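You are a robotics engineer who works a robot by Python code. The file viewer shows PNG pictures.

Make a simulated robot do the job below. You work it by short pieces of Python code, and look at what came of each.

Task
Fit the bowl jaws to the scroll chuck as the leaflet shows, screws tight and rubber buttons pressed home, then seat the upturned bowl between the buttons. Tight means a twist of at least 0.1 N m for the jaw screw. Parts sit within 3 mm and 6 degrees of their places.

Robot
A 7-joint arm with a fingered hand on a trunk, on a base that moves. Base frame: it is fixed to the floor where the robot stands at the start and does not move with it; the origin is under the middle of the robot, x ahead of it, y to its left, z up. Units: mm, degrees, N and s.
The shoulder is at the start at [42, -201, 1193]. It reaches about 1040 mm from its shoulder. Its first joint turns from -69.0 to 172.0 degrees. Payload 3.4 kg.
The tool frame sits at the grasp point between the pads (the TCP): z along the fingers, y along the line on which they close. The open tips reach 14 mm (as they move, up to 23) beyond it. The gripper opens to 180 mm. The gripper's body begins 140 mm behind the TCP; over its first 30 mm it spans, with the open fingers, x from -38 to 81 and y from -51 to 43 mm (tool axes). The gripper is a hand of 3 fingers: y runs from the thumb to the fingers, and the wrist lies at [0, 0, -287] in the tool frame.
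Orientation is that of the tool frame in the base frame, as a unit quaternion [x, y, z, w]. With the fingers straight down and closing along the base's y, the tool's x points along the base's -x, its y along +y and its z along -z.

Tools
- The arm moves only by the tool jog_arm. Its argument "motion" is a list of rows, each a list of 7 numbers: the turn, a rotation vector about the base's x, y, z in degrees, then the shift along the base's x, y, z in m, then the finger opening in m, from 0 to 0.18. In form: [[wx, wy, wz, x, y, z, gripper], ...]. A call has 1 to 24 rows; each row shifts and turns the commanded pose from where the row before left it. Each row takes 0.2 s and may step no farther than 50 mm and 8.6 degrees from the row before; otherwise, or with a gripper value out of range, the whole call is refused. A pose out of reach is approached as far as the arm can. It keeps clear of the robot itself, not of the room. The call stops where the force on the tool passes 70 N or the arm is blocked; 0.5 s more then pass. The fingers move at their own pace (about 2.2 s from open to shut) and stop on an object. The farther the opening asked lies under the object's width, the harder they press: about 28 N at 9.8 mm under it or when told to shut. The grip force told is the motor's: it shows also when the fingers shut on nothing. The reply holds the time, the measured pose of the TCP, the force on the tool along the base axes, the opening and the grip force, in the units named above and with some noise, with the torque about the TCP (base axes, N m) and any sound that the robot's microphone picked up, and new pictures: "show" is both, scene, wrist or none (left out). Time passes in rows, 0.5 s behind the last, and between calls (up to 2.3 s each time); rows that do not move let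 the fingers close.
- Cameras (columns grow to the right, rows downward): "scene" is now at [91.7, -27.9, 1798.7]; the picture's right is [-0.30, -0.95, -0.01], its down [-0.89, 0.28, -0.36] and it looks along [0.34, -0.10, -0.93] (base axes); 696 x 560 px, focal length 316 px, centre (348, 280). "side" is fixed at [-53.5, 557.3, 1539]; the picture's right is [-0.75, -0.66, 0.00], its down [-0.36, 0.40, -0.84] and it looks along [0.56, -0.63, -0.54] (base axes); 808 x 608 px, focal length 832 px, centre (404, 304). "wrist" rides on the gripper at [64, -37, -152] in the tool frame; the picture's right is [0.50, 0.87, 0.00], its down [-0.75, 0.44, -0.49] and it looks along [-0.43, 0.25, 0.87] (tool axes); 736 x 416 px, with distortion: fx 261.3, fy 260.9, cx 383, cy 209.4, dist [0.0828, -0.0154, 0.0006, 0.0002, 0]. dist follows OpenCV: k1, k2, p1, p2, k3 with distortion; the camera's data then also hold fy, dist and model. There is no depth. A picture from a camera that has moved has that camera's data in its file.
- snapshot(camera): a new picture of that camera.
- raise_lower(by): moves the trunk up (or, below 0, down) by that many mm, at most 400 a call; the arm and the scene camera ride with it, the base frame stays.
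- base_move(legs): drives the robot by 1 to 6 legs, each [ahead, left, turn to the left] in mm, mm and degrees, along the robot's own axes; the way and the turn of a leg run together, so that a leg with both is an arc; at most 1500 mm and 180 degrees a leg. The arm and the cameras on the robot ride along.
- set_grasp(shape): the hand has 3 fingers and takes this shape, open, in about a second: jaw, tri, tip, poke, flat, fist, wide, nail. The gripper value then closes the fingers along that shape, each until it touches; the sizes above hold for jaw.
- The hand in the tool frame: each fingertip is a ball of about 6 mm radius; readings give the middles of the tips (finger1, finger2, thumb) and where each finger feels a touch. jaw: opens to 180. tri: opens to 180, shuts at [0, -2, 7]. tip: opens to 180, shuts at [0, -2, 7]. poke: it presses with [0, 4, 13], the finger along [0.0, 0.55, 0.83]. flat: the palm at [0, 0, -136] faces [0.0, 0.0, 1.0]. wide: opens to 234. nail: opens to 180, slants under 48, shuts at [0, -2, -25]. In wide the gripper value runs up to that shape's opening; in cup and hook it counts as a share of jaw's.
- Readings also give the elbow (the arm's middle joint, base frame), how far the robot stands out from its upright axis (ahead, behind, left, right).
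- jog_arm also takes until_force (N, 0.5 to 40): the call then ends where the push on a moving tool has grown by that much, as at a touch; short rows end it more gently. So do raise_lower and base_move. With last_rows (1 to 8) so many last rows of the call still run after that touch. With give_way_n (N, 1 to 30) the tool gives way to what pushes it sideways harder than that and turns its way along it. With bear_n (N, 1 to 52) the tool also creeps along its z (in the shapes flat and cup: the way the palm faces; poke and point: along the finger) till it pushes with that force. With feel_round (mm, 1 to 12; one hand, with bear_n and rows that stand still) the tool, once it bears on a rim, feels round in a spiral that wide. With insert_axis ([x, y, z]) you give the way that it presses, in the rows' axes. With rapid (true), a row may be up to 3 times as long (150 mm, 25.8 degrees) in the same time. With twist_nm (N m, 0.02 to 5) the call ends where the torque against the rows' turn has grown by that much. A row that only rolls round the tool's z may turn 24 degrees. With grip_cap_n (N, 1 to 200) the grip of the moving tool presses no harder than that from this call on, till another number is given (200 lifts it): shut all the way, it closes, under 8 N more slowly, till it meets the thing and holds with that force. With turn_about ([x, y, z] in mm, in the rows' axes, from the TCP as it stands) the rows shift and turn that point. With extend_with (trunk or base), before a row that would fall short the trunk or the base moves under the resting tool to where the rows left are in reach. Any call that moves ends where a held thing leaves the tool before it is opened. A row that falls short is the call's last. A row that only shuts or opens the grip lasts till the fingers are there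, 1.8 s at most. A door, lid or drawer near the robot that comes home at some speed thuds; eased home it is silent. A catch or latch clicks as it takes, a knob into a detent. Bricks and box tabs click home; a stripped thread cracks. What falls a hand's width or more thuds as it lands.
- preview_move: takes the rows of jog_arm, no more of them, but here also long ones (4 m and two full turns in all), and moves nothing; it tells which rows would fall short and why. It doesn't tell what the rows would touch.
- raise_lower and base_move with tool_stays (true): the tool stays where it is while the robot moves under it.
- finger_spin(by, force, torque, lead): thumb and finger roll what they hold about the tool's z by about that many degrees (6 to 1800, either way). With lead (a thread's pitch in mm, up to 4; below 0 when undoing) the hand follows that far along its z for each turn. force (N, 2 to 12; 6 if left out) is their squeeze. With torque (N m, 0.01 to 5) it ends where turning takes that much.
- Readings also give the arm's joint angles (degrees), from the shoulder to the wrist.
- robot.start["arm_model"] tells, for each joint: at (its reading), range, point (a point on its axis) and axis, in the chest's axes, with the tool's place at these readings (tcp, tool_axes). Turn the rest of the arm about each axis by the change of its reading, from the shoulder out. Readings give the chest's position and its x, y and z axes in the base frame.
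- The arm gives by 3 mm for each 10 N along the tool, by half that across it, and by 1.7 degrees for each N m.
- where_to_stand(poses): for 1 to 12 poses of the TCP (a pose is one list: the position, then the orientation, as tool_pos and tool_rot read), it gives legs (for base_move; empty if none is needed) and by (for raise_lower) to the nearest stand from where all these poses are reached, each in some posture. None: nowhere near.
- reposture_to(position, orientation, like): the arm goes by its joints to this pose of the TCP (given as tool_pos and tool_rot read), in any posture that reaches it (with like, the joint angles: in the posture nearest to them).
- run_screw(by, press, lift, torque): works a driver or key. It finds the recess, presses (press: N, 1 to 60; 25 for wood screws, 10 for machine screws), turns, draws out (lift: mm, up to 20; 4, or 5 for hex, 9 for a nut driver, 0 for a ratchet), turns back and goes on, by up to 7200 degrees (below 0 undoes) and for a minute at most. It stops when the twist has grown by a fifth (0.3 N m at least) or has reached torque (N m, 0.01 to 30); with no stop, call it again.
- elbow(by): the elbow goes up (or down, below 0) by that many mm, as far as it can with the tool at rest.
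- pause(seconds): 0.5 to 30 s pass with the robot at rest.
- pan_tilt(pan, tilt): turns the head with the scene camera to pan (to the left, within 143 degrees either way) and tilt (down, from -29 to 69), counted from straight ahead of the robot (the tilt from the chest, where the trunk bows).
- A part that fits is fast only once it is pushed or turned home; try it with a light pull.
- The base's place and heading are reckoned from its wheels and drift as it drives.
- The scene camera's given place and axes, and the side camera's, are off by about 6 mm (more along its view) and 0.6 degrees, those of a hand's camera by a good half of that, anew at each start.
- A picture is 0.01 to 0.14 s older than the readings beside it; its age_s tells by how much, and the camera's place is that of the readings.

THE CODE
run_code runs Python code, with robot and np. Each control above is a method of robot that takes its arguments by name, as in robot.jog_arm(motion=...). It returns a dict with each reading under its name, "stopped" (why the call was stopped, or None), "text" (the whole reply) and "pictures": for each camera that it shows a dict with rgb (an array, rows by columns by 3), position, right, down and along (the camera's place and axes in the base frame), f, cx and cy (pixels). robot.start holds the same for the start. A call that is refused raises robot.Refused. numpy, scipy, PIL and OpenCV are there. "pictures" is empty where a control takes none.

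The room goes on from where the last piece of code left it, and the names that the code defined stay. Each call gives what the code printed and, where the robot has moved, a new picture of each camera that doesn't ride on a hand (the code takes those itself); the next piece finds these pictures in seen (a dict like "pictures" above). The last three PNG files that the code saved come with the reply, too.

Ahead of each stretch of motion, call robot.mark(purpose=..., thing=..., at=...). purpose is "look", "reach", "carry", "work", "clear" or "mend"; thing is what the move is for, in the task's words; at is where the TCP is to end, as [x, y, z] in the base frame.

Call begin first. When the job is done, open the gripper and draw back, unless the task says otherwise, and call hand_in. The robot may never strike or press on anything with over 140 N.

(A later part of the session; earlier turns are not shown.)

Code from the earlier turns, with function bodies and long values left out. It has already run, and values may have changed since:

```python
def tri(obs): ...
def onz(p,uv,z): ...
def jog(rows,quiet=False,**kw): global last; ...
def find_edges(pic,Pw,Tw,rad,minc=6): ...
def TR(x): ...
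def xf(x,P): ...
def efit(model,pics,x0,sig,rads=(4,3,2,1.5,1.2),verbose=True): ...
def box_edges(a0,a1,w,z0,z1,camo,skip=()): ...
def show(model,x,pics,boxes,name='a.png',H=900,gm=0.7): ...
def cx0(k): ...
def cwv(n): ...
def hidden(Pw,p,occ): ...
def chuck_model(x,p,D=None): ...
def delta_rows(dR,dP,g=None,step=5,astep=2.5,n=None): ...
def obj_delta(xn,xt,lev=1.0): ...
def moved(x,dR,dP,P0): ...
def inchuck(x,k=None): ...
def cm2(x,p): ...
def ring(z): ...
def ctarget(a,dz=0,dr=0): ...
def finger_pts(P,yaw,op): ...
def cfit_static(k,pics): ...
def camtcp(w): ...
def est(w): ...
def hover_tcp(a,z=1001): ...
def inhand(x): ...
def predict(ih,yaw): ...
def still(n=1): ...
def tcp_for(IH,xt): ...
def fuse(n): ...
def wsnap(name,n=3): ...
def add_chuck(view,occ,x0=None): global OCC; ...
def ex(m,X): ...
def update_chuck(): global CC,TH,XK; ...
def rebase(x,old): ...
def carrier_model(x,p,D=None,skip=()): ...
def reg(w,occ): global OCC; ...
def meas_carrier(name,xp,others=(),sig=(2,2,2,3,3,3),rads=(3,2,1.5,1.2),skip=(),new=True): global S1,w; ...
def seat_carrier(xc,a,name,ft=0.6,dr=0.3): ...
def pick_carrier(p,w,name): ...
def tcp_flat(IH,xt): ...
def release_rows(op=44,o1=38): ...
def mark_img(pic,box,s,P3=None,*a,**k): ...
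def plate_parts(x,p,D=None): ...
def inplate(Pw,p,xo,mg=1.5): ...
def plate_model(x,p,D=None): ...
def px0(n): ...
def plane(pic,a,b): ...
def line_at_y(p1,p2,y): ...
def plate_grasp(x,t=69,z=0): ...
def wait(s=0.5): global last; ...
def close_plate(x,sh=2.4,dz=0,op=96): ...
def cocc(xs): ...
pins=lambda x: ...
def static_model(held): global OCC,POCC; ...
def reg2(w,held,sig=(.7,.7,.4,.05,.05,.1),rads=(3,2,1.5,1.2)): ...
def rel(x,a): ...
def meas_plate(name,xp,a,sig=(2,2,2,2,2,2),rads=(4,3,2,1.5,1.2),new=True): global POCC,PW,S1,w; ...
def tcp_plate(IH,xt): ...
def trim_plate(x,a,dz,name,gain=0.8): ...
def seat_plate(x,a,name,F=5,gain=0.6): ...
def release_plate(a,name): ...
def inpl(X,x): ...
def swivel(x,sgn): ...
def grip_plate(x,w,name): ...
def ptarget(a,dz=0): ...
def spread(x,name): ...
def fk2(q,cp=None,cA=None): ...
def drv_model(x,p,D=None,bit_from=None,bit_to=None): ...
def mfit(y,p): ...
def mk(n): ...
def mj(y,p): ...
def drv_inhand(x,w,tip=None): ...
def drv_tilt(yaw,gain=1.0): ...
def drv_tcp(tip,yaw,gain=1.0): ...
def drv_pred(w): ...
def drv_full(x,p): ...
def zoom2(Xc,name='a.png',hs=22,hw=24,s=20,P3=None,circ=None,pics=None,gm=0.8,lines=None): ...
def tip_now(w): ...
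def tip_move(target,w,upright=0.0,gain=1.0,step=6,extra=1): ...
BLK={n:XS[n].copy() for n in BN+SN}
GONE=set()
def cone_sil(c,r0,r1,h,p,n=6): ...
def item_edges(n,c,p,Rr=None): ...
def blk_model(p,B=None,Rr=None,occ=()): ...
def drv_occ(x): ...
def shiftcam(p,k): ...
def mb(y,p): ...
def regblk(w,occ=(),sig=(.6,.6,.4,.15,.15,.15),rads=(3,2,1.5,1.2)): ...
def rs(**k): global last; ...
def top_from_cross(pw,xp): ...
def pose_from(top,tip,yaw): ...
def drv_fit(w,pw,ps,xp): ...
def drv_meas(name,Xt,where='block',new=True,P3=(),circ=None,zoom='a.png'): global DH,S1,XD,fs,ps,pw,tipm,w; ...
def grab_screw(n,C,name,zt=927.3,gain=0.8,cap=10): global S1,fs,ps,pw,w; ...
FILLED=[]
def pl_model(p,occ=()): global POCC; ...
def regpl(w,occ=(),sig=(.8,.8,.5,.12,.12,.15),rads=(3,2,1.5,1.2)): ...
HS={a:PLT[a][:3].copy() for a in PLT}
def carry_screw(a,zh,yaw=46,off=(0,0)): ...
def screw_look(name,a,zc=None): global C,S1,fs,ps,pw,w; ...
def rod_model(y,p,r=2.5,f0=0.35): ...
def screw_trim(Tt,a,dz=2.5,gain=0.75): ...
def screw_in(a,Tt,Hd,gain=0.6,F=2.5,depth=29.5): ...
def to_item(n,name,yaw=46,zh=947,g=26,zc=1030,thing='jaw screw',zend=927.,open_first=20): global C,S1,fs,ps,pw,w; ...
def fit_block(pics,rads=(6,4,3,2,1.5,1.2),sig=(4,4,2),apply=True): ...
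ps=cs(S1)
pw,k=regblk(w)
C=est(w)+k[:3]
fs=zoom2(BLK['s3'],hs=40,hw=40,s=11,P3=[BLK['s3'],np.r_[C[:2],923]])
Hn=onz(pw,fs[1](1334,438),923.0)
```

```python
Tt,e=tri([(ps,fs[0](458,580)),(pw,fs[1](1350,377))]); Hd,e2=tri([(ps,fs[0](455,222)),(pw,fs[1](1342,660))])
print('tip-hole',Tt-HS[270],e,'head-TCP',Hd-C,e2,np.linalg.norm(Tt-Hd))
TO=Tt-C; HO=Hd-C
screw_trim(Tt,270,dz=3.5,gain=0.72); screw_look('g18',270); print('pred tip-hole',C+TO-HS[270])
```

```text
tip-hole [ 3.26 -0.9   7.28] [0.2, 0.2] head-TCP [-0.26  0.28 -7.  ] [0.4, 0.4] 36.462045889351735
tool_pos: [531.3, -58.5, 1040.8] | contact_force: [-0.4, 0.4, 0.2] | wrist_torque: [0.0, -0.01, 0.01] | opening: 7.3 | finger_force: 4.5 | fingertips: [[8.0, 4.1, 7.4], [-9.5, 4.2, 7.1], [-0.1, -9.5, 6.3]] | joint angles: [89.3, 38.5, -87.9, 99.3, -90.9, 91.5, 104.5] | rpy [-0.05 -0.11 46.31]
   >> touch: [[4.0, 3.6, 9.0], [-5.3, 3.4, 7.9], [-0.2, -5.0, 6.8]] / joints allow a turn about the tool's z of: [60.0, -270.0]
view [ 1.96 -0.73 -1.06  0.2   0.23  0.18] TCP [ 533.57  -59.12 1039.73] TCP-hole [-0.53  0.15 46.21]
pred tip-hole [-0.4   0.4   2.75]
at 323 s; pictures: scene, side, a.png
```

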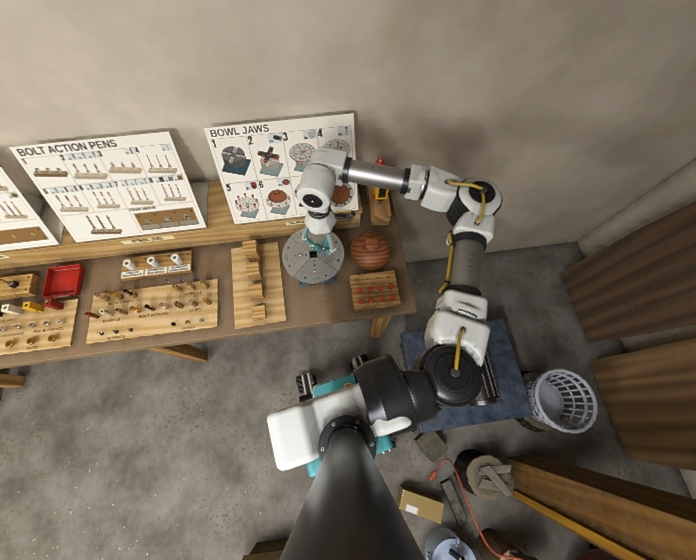

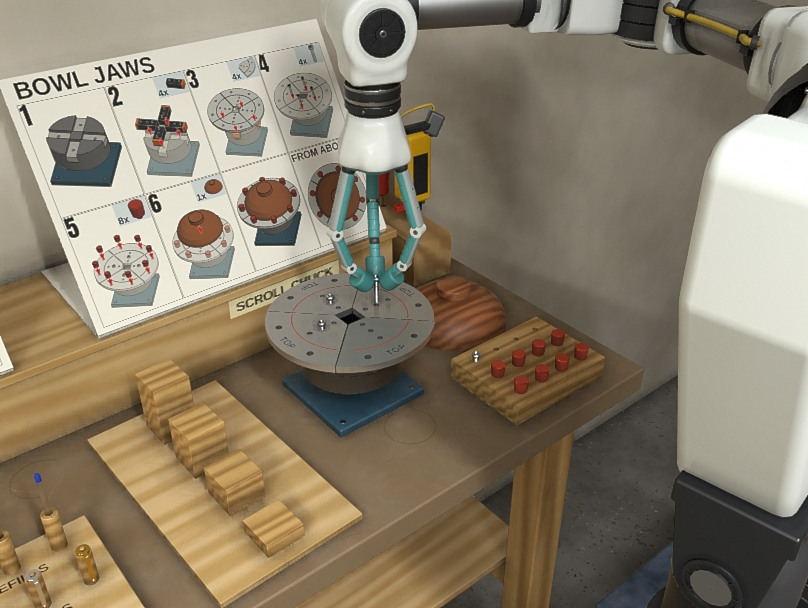

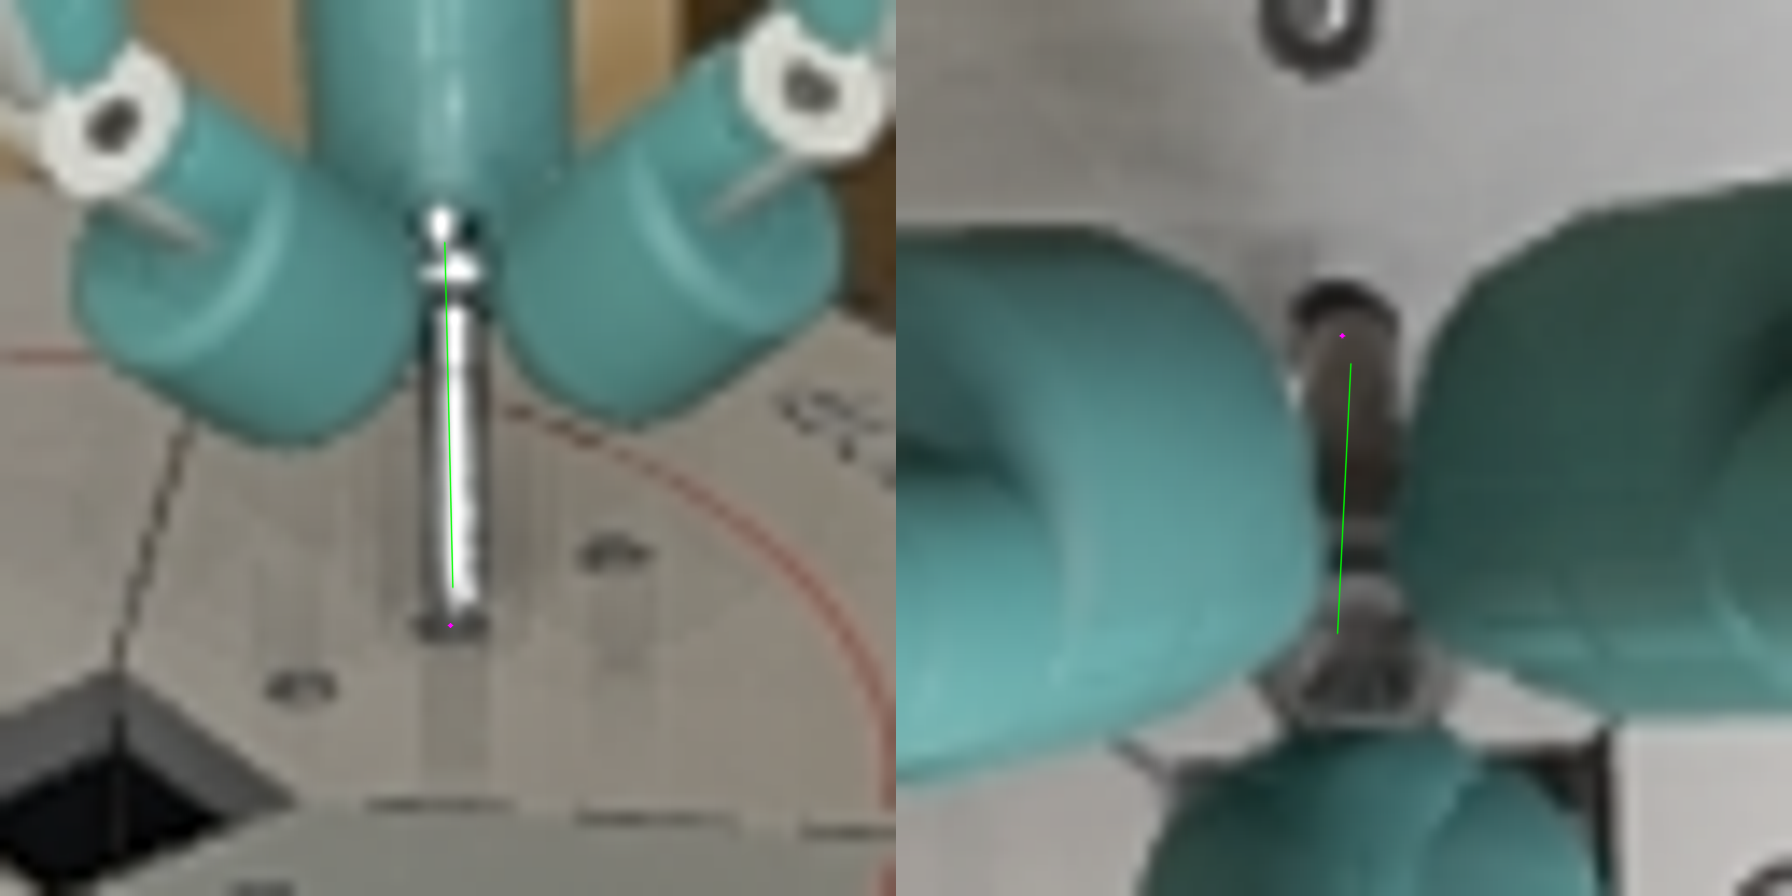

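```python
Tt,e=tri([(ps,fs[0](459,598)),(pw,fs[1](1350,352))]); print(Tt-HS[270],e)
screw_in(270,Tt,C+HO,gain=0.4,F=2.0,depth=27); screw_look('g19',270,1000)
```

```text
[-0.67 -0.21  3.09] [0.2, 0.2]
stopped: stopped in row 13: the force on the tool changed by as much as was asked; the commanded pose now lies on the row's line, as far along as the tool got | tool_pos: [532.1, -59.3, 1008.1] | contact_force: [1.4, -1.5, 0.7] | wrist_torque: [-0.02, 0.01, 0.01] | opening: 8.7 | finger_force: 4.4 | fingertips: [[8.0, 4.1, 7.4], [-7.5, 3.9, 6.7], [-0.1, -10.9, 7.2]] | joint angles: [86.8, 38.4, -89.1, 99.1, -93.4, 89.1, 104.4] | rpy [-0.05 -0.11 46.31]
   >> touch: [[5.0, 2.3, 7.2], [-3.3, 1.7, 6.9], [-0.3, -7.2, 7.6]] / joints allow a turn about the tool's z of: [70.0, -270.0] / stopped in row 13: the force on the tool changed by as much as was asked; the commanded pose now lies on the row's line, as far along as the tool got
view [ 1.67 -0.09 -0.18  0.15  0.27  0.15] TCP [ 534.18  -59.01 1008.26] TCP-hole [ 0.09  0.25 14.73]
at 327 s; pictures: scene, side, a.png
```

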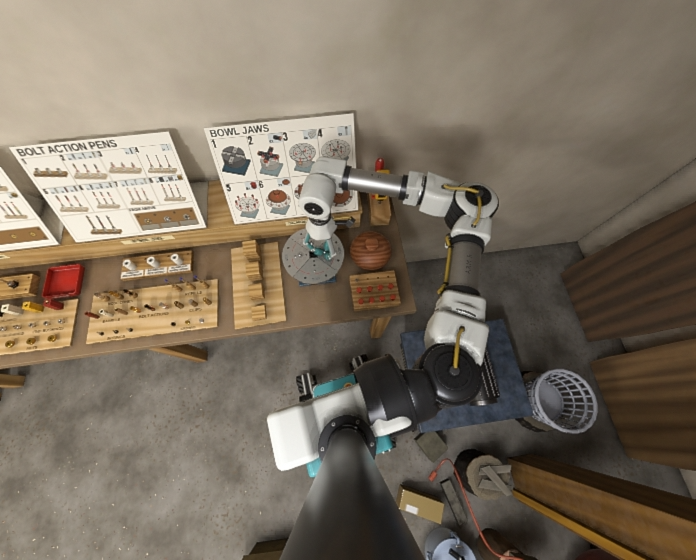

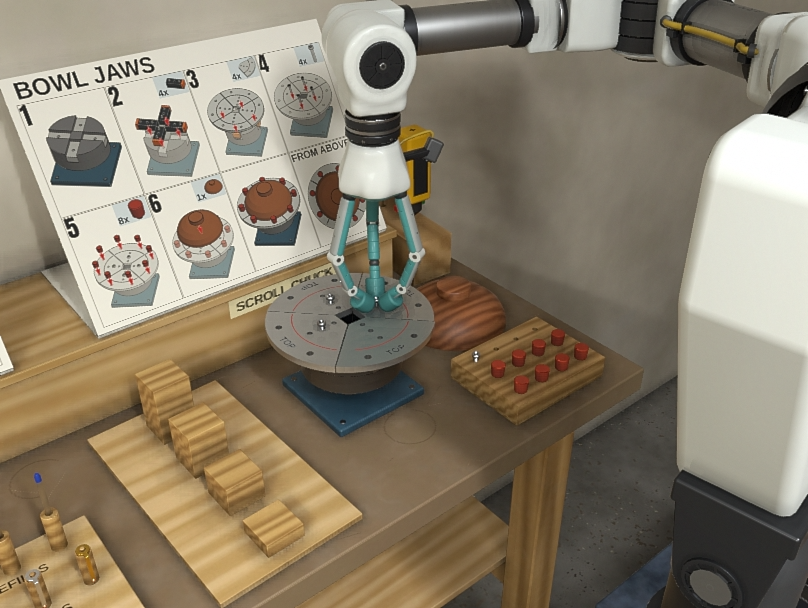

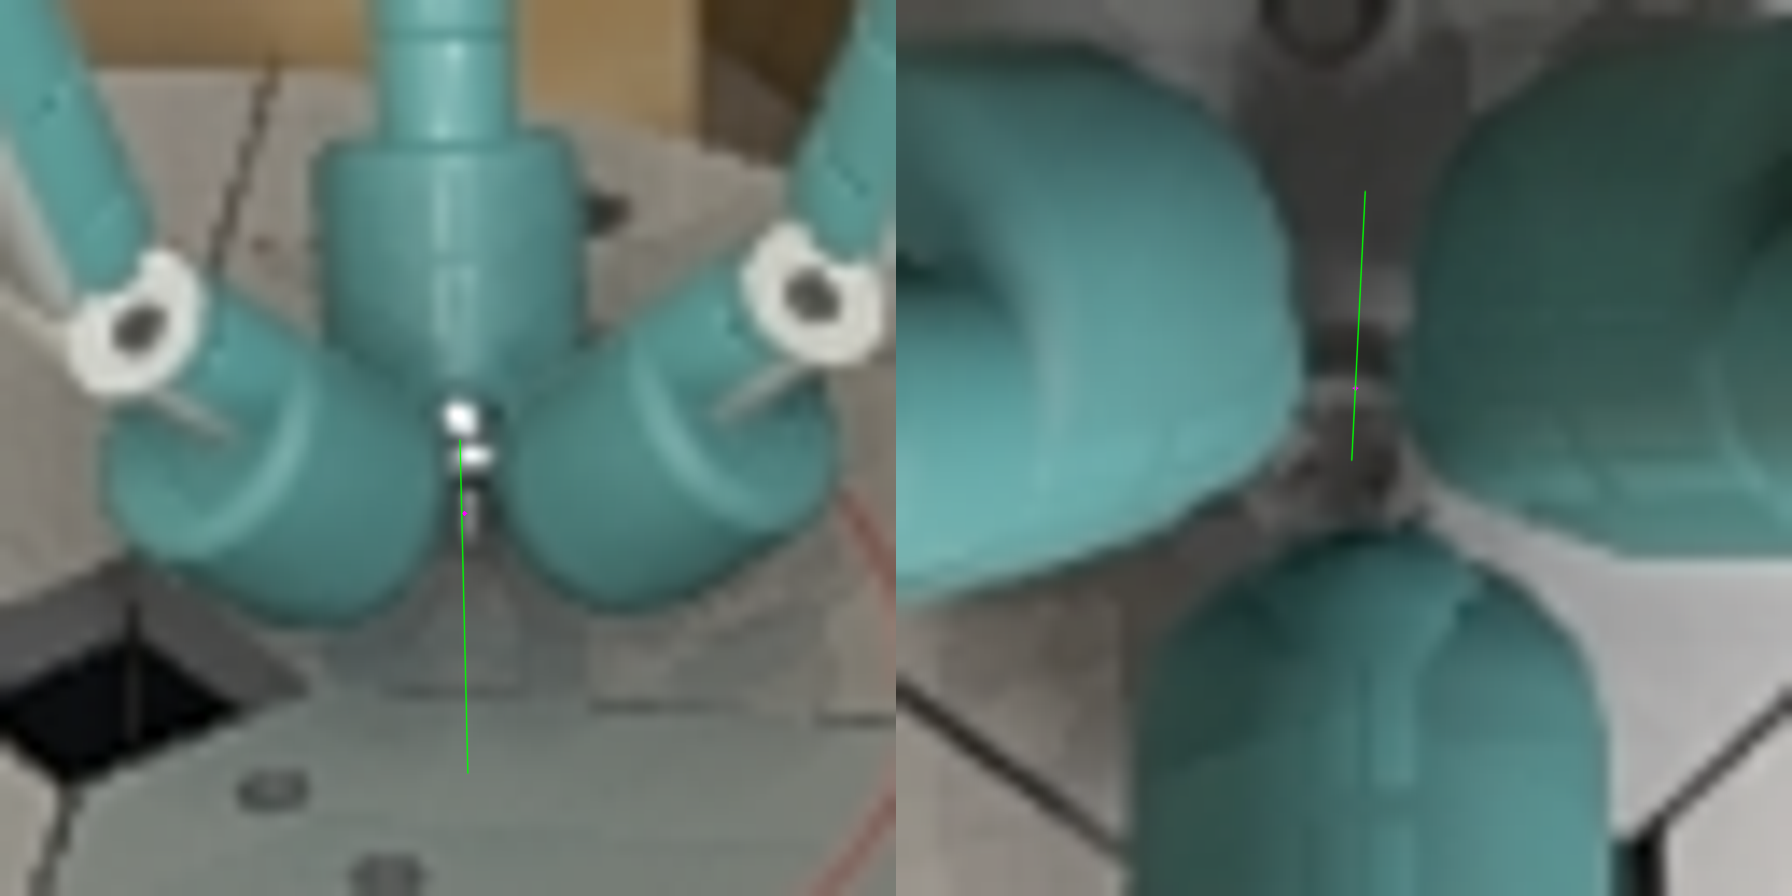

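```python
FILLED.append((HS[270],6,11))
BLK['s1']=BLK['u1']+(BLK['u1']-BLK['u5']); BLK['s1'][2]=923; print(BLK['s1'])
to_item('s1','g20',yaw=80)
mark_img(ps,(290,270,410,360),10,None,'b.png',gamma=.9);
```

```text
[ 440.58 -141.56  923.  ]
tool_pos: [440.7, -143.2, 947.0] | contact_force: [0.0, 0.4, -0.1] | wrist_torque: [0.01, 0.01, -0.01] | opening: 27.0 | finger_force: 0.1 | fingertips: [[16.8, 9.1, 6.5], [-17.1, 9.9, 6.9], [-0.1, -19.4, 6.9]] | joint angles: [80.3, 55.4, -92.0, 116.8, -100.2, 83.7, 72.3] | rpy [-0.09  0.07 79.86]
   >> joints allow a turn about the tool's z of: [100.0, -240.0]
[ 1.12  0.4   0.01  0.05 -0.   -0.05] [ 441.86 -142.99  947.08] [ 1.28 -1.43 24.08]
at 332 s; pictures: scene, side, a.png, b.png
```

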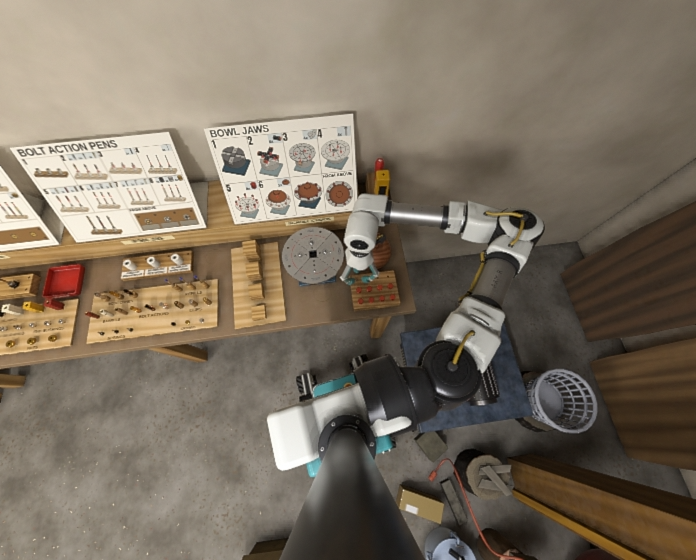

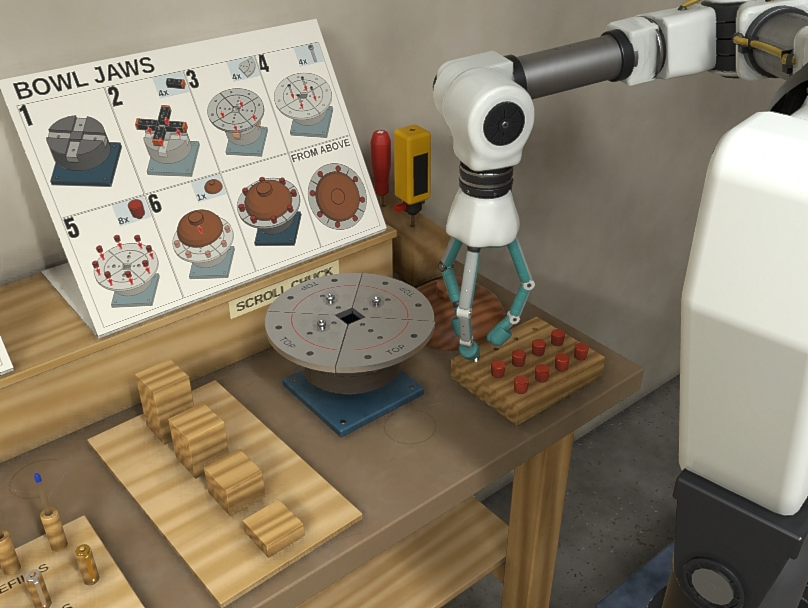

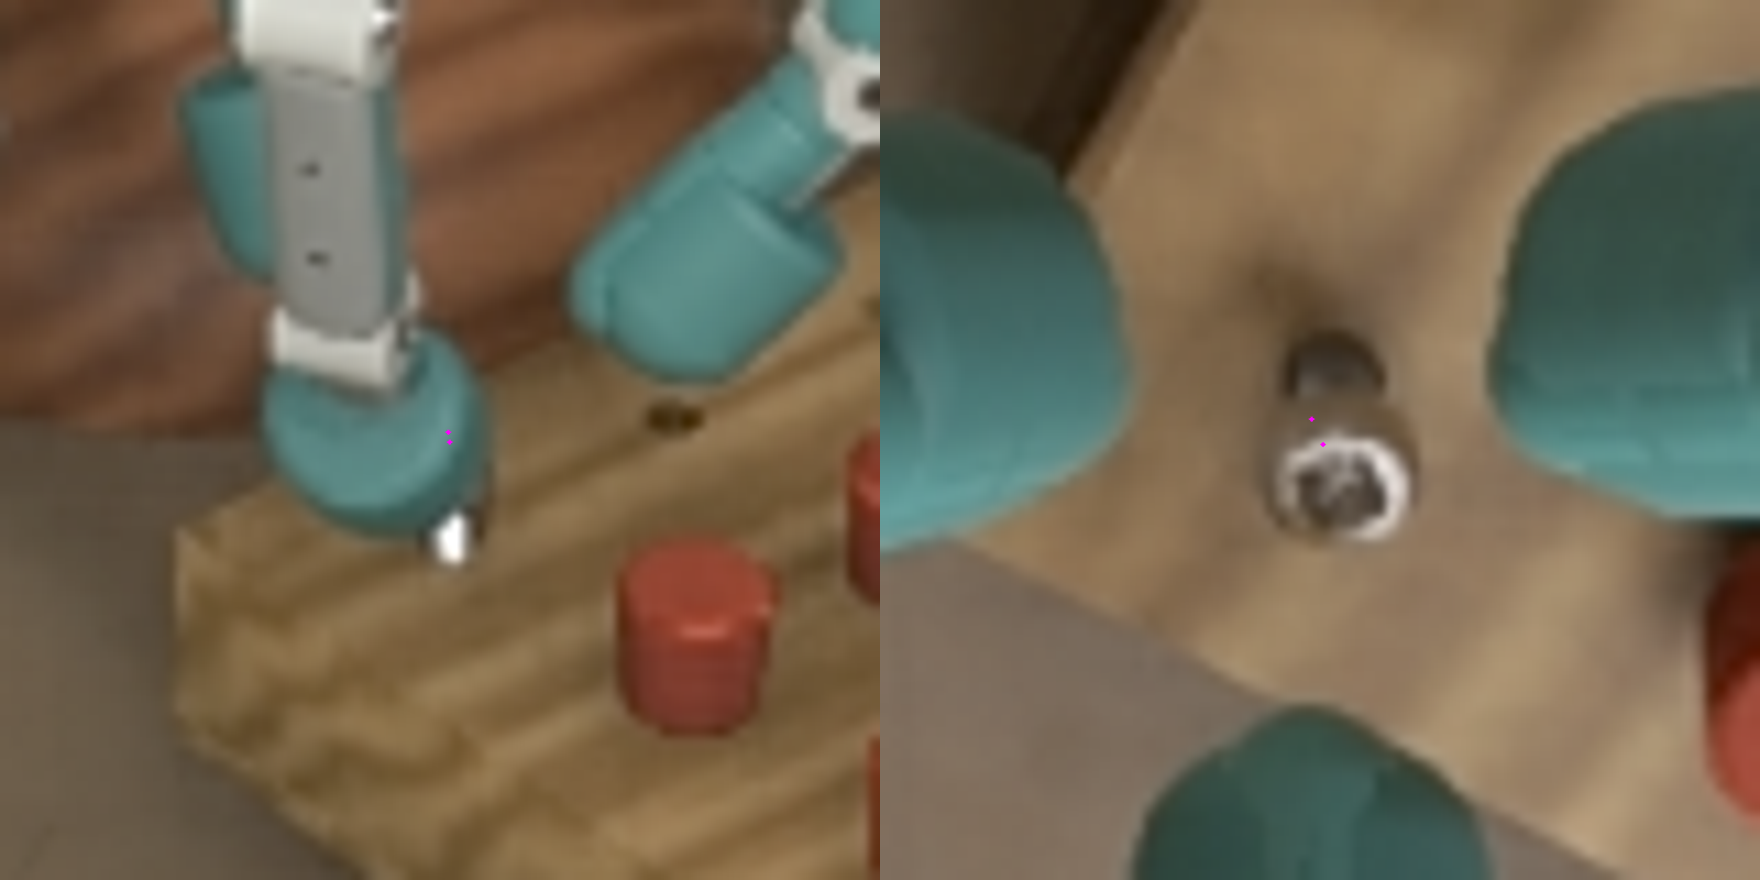

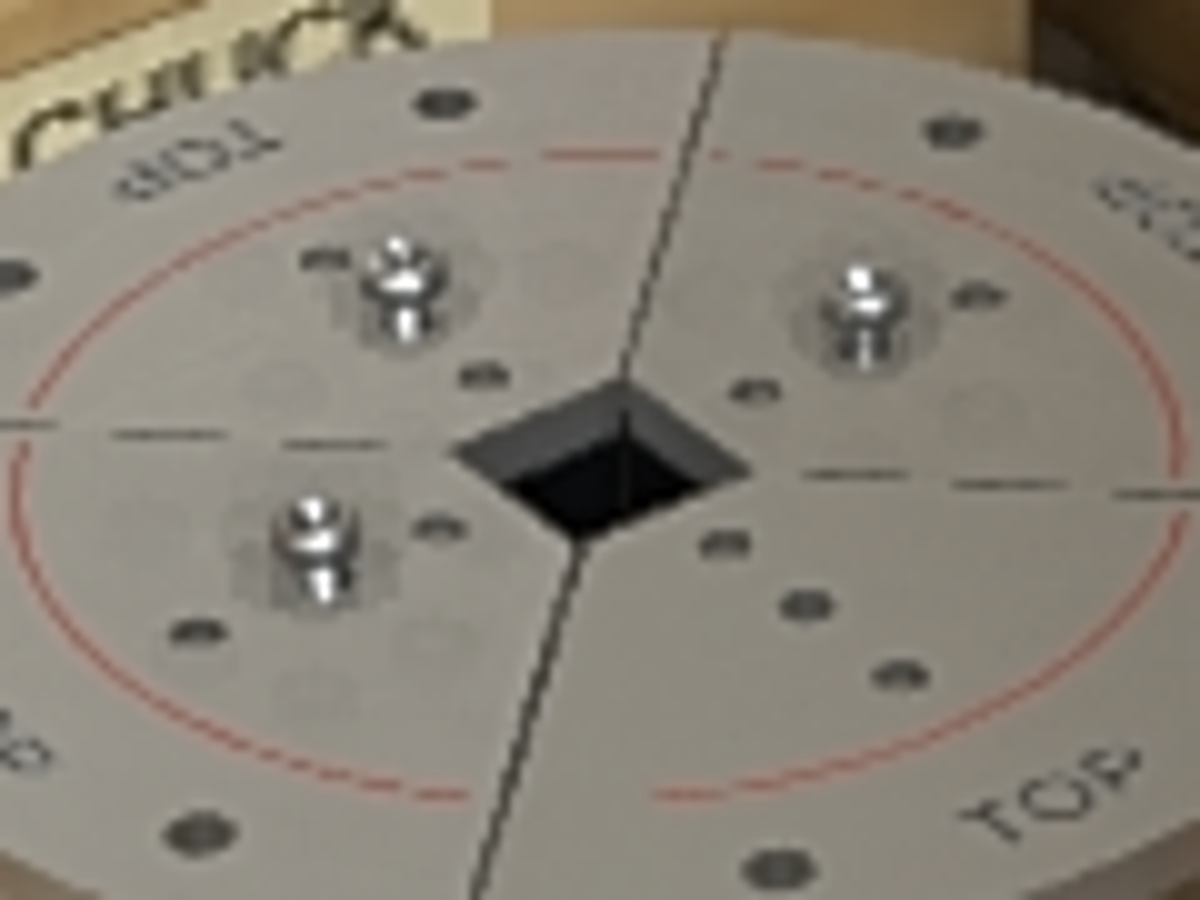

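```python
Hn=onz(pw,fs[1](1342,487),923.0); print(Hn-BLK['s1']); BLK['s1']=BLK['s1']+0.5*(Hn-BLK['s1'])
grab_screw('s1',C,'g21',zt=926.7,gain=0.75,cap=4.5)
```

```text
[-2.16  2.43  0.  ]
tool_pos: [438.5, -141.6, 927.1] | contact_force: [0.7, -0.4, 0.0] | wrist_torque: [0.01, -0.03, 0.0] | opening: 19.3 | finger_force: 0.2 | fingertips: [[13.7, 8.4, 7.4], [-13.9, 7.3, 7.6], [0.1, -16.1, 6.5]] | joint angles: [78.3, 54.8, -92.9, 116.3, -102.4, 82.0, 72.8] | rpy [-0.09  0.07 79.86]
   >> joints allow a turn about the tool's z of: [100.0, -240.0]
tool_pos: [438.6, -141.7, 927.1] | contact_force: [0.7, 0.5, -0.3] | wrist_torque: [0.0, -0.02, 0.03] | opening: 9.8 | finger_force: 4.6 | fingertips: [[8.8, 4.7, 7.4], [-7.6, 5.0, 6.7], [0.4, -9.2, 6.0]] | joint angles: [78.3, 54.9, -92.9, 116.3, -102.4, 82.0, 72.7] | rpy [-0.09  0.07 79.86]
   >> mean force: [0.08, -0.03, -0.06] / touch: [[5.3, 1.6, 6.2], [-4.0, 2.7, 7.3], [-0.6, -6.2, 7.4]] / joints allow a turn about the tool's z of: [100.0, -240.0]
[-0.14  0.96 -0.75 -0.16 -0.03 -0.06] [ 438.89 -140.5   926.24]
at 335 s; pictures: scene, side, a.png
```

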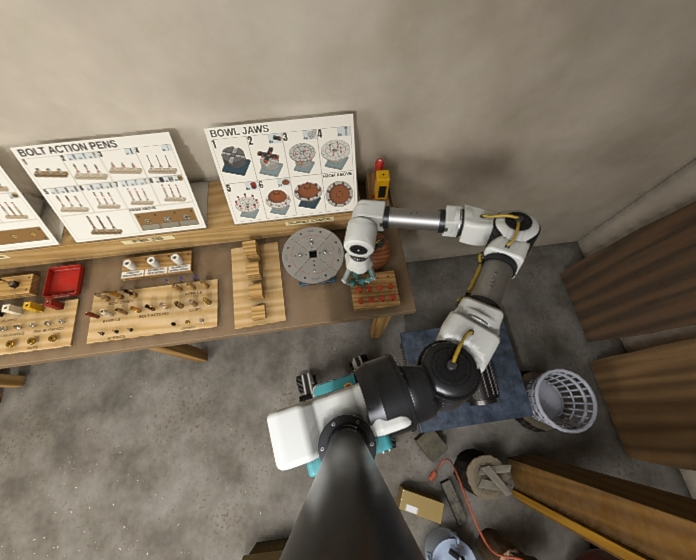

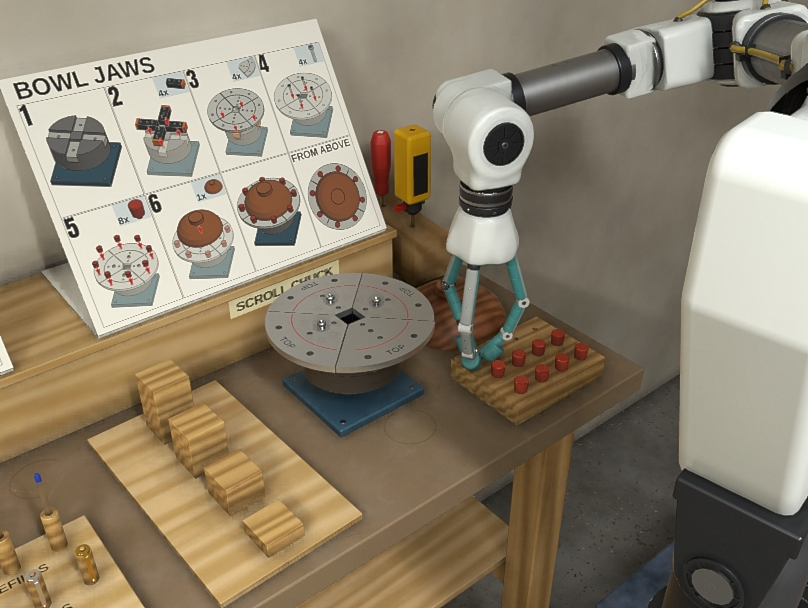

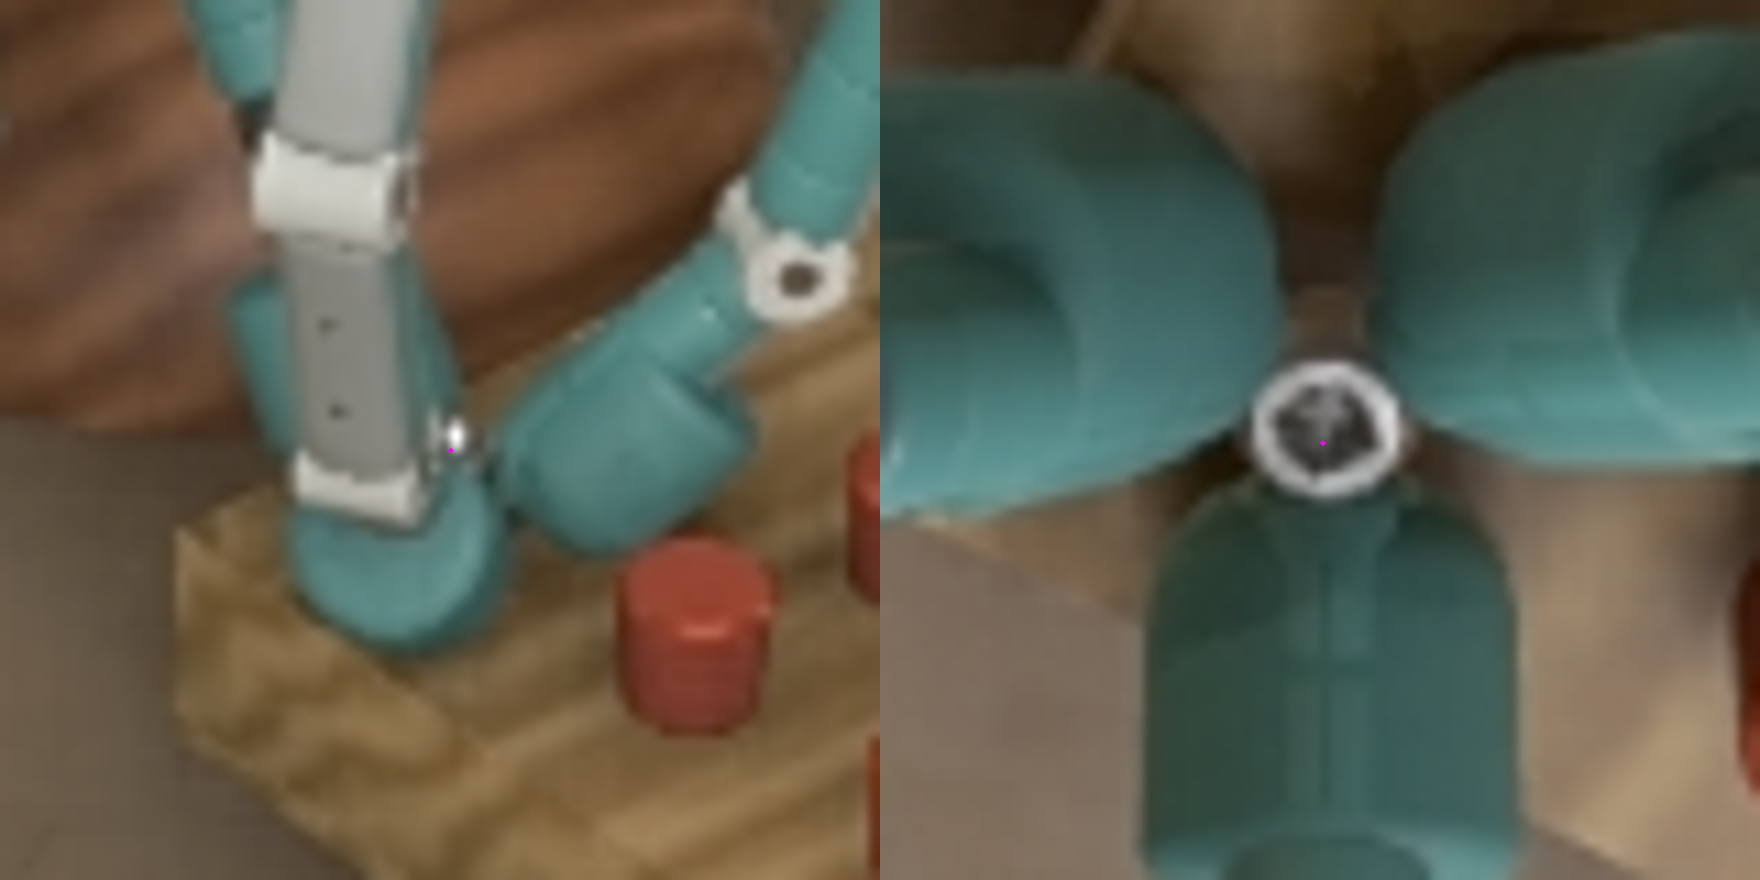

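```python
GONE.add('s1'); carry_screw(180,1044,off=(1.5,0)); screw_look('g22',180)
```

```text
tool_pos: [499.5, -13.3, 1043.0] | contact_force: [0.3, 0.3, 1.5] | wrist_torque: [0.05, 0.0, -0.01] | opening: 5.4 | finger_force: 4.1 | fingertips: [[5.8, 3.0, 6.3], [-6.5, 3.3, 7.2], [-0.2, -7.4, 6.2]] | joint angles: [89.5, 33.6, -87.6, 102.7, -90.6, 92.2, 113.0] | rpy [-0.11  0.04 46.16]
   >> mean force: [-0.35, 0.56, -0.02] / touch: [[2.0, 1.6, 6.1], [-2.2, 0.9, 6.2], [0.1, -2.7, 5.8]] / joints allow a turn about the tool's z of: [60.0, -280.0]
view [ 0.95 -0.04 -0.03  0.04  0.16  0.24] TCP [ 501.    -13.22 1042.96] TCP-hole [-0.28  0.96 49.09]
at 338 s; pictures: scene, side, a.png
```

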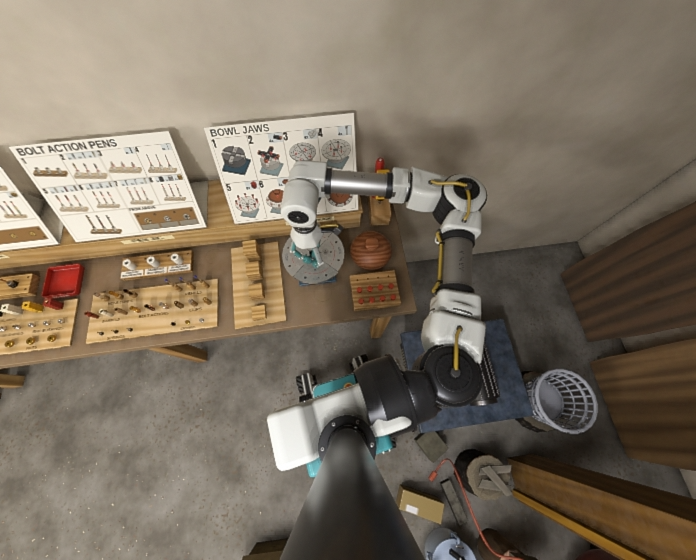

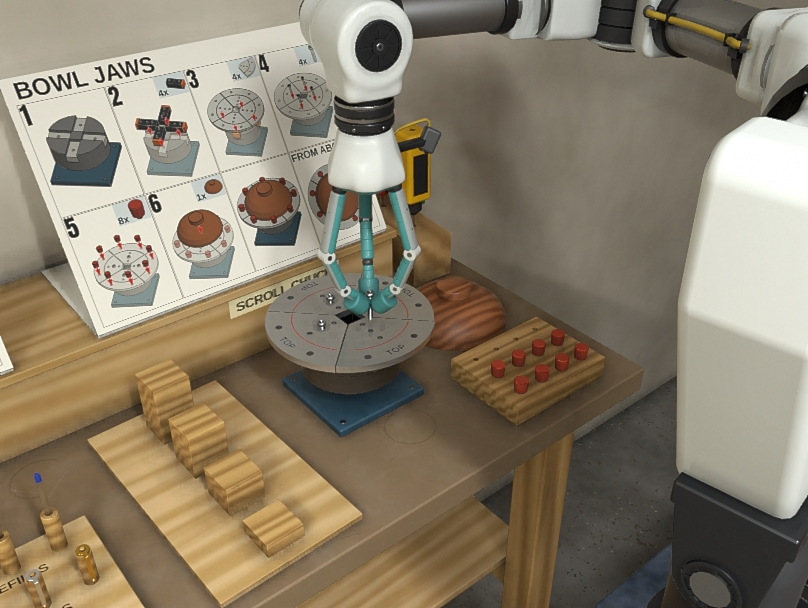

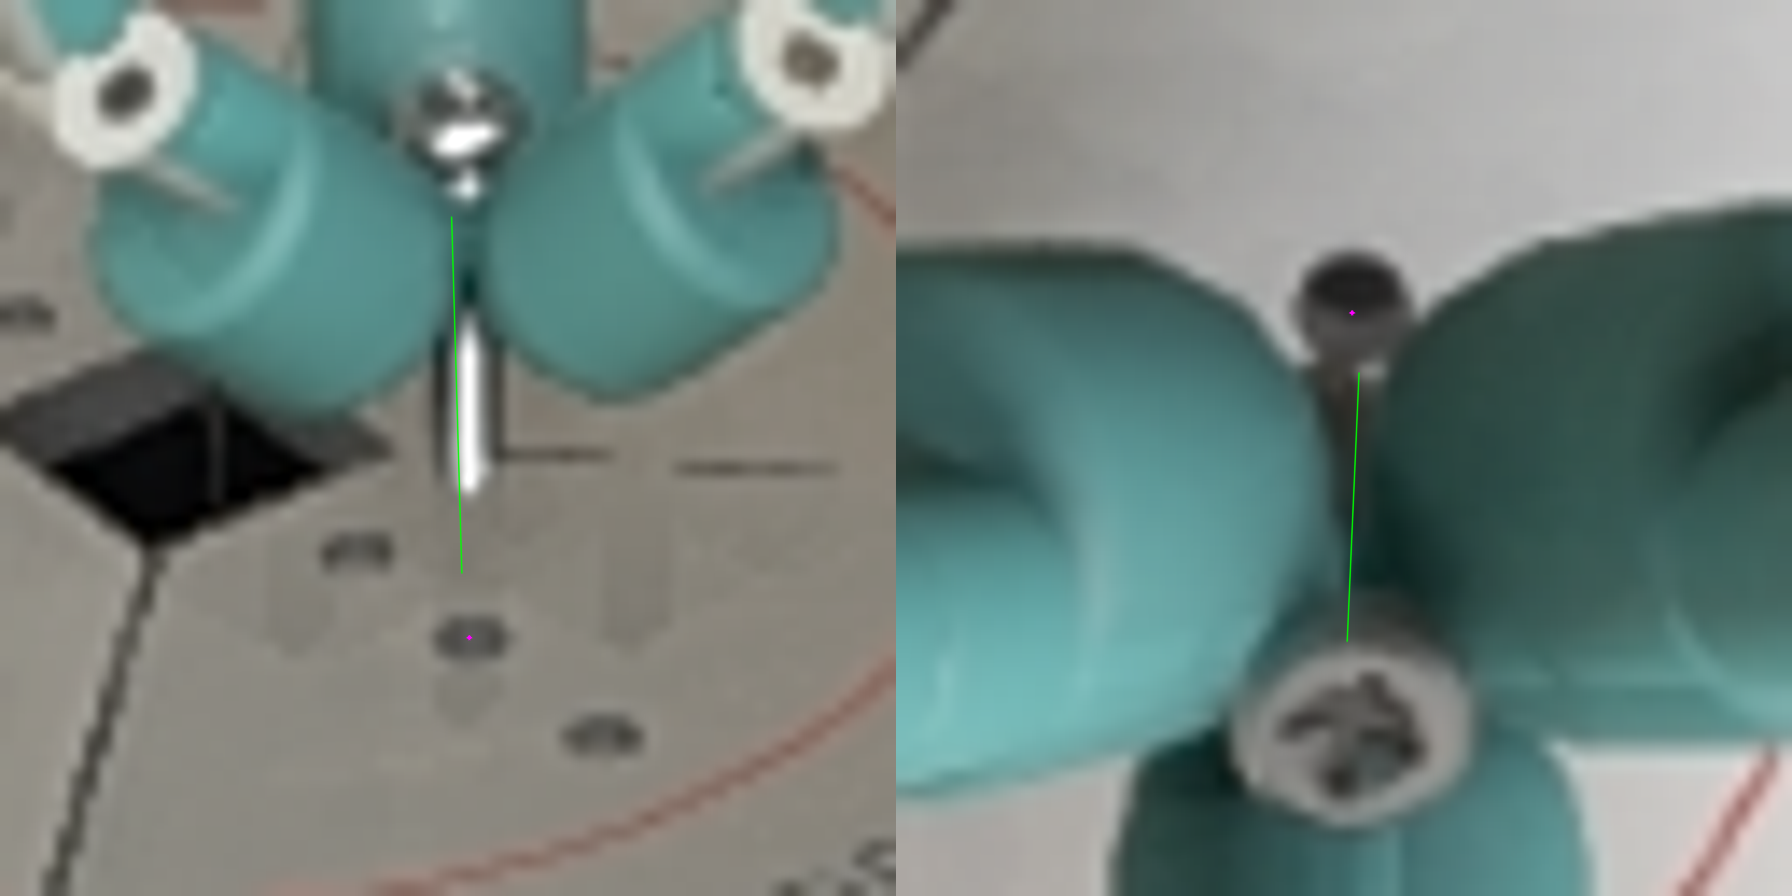

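```python
Tt,e=tri([(ps,fs[0](468,483)),(pw,fs[1](1335,402))]); Hd,e2=tri([(ps,fs[0](458,97)),(pw,fs[1](1352,735))])
print('tip-hole',Tt-HS[180],e,'head-TCP',Hd-C,e2,np.linalg.norm(Tt-Hd))
TO=Tt-C; HO=Hd-C
screw_trim(Tt,180,dz=3.5,gain=0.6); screw_look('g23',180); print('pred tip-hole',C+TO-HS[180])
```

```text
tip-hole [ 0.43 -0.68 14.98] [0.1, 0.1] head-TCP [-0.56 -0.61  4.36] [0.0, 0.0] 38.51011603582361
tool_pos: [500.2, -12.0, 1032.6] | contact_force: [-0.1, -0.6, -0.2] | wrist_torque: [-0.03, 0.01, -0.02] | opening: 5.5 | finger_force: 4.9 | fingertips: [[5.8, 3.0, 6.3], [-6.0, 3.8, 6.2], [-0.2, -7.4, 6.2]] | joint angles: [88.7, 33.4, -88.1, 102.6, -91.5, 91.4, 112.9] | rpy [-0.11  0.04 46.16]
   >> touch: [[1.8, 1.3, 5.6], [-1.8, 0.5, 6.0], [-0.1, -2.5, 6.4]] / joints allow a turn about the tool's z of: [60.0, -280.0]
view [ 1.03 -0.    0.2   0.11  0.22  0.19] TCP [ 501.79  -12.22 1032.65] TCP-hole [ 0.51  1.95 38.78]
pred tip-hole [1.22 0.32 4.66]
at 340 s; pictures: scene, side, a.png
```

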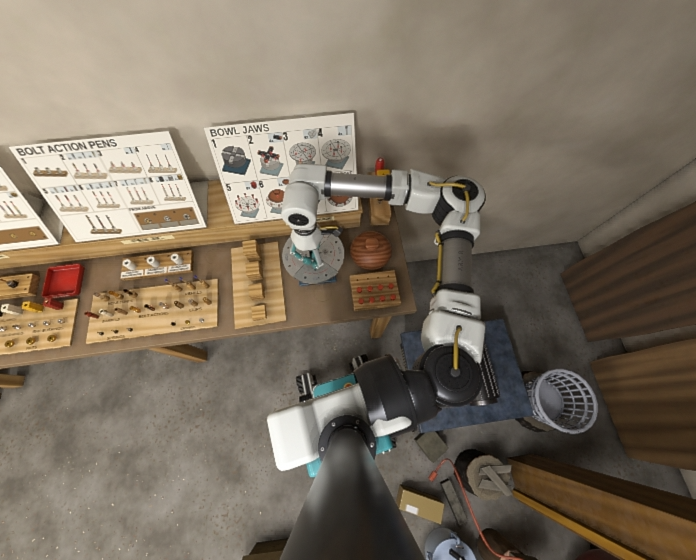

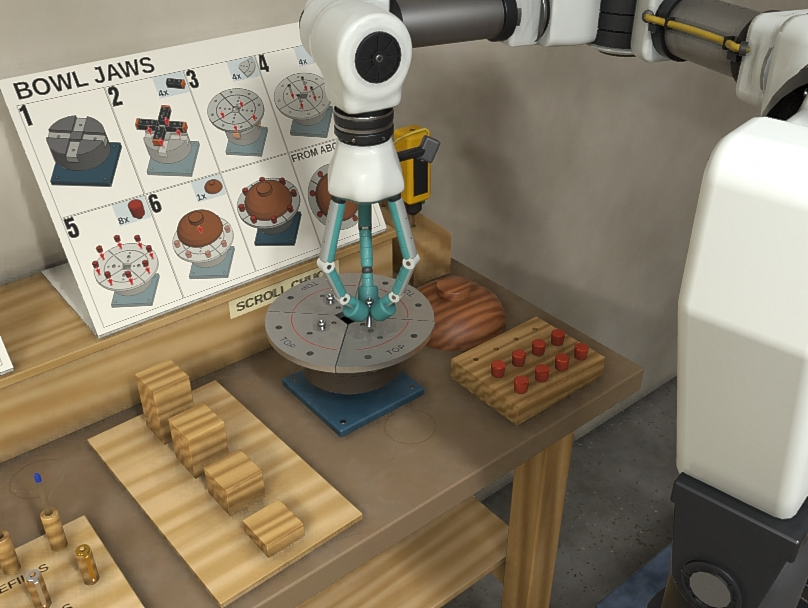

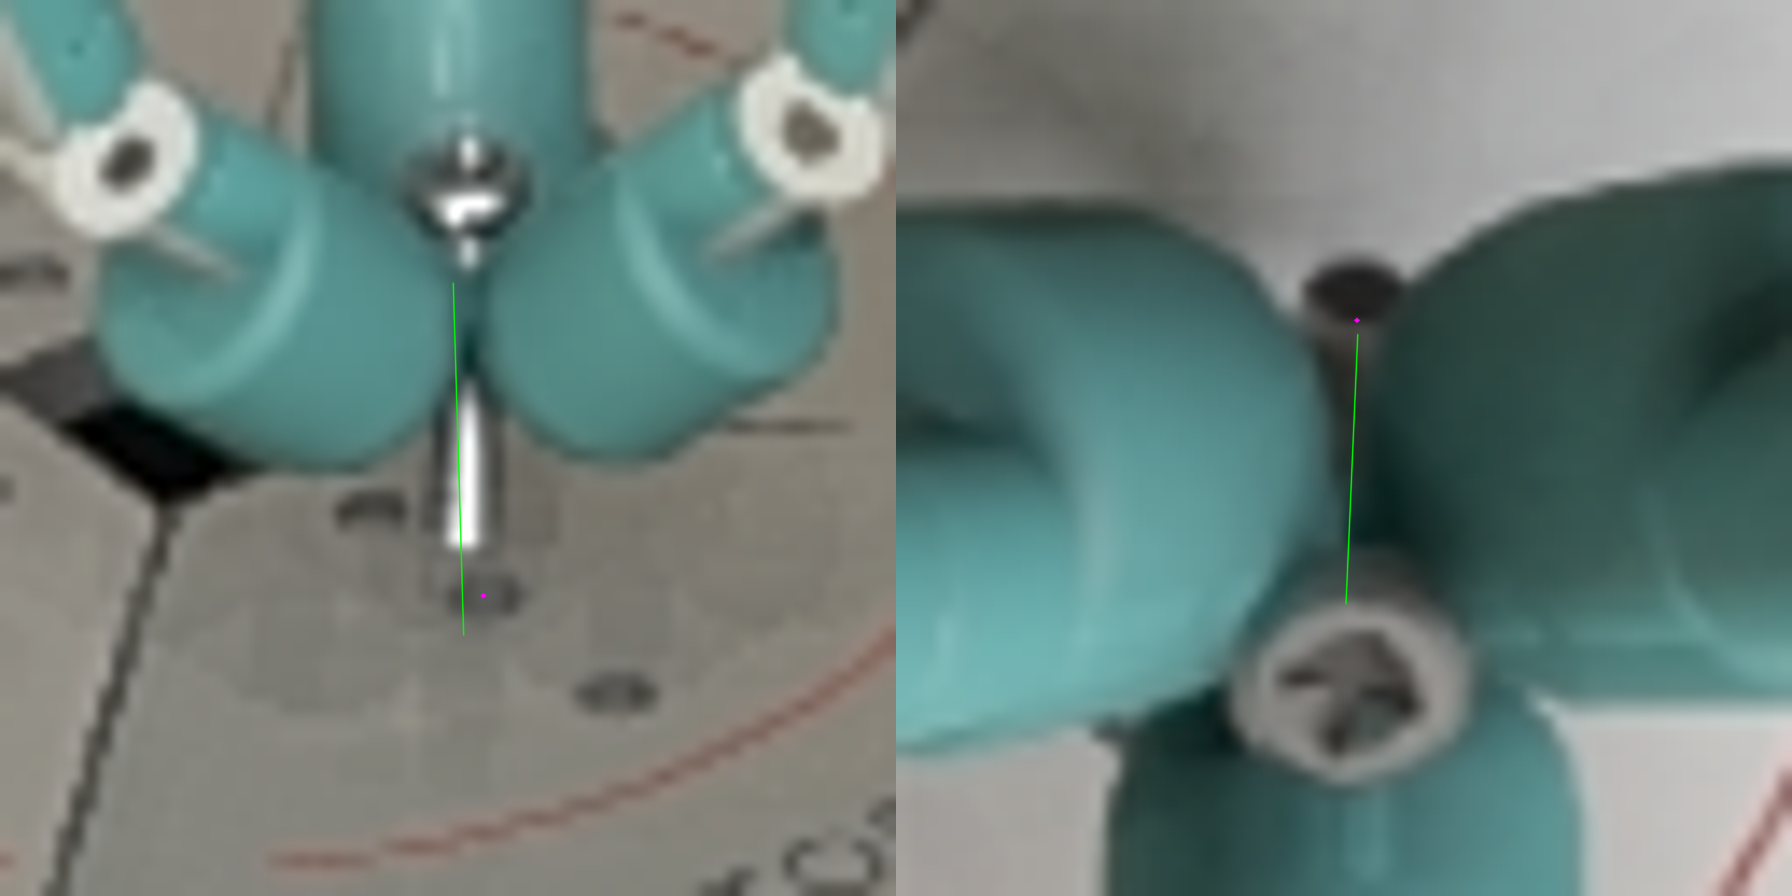

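```python
Tt,e=tri([(ps,fs[0](464,537)),(pw,fs[1](1332,365))]); print(Tt-HS[180],e)
TO=Tt-C; d=HS[180]+[0,0,2.8]-Tt; d[:2]*=0.6
jog([[0,0,0,*map(float,d/2000),0]]*2+still(1)); screw_look('g24',180); print('pred tip-hole',C+TO-HS[180])
```

```text
[1.49 0.3  5.31] [0.2, 0.2]
tool_pos: [499.5, -12.9, 1030.3] | contact_force: [-0.2, -0.7, 0.1] | wrist_torque: [0.0, -0.02, -0.02] | opening: 5.5 | finger_force: 4.6 | fingertips: [[5.8, 3.0, 6.3], [-6.0, 3.8, 6.2], [-0.2, -7.4, 6.2]] | joint angles: [88.5, 33.6, -88.2, 102.8, -91.7, 91.3, 113.0] | rpy [-0.11  0.04 46.16]
   >> touch: [[2.2, 1.1, 5.7], [-1.9, 0.0, 5.9], [-1.0, -2.5, 6.2]] / joints allow a turn about the tool's z of: [60.0, -280.0]
view [ 1.6  -0.31  0.19  0.13  0.2   0.2 ] TCP [ 501.37  -13.12 1030.36] TCP-hole [ 0.09  1.06 36.5 ]
pred tip-hole [ 1.07 -0.6   3.02]
at 340 s; pictures: scene, side, a.png
```

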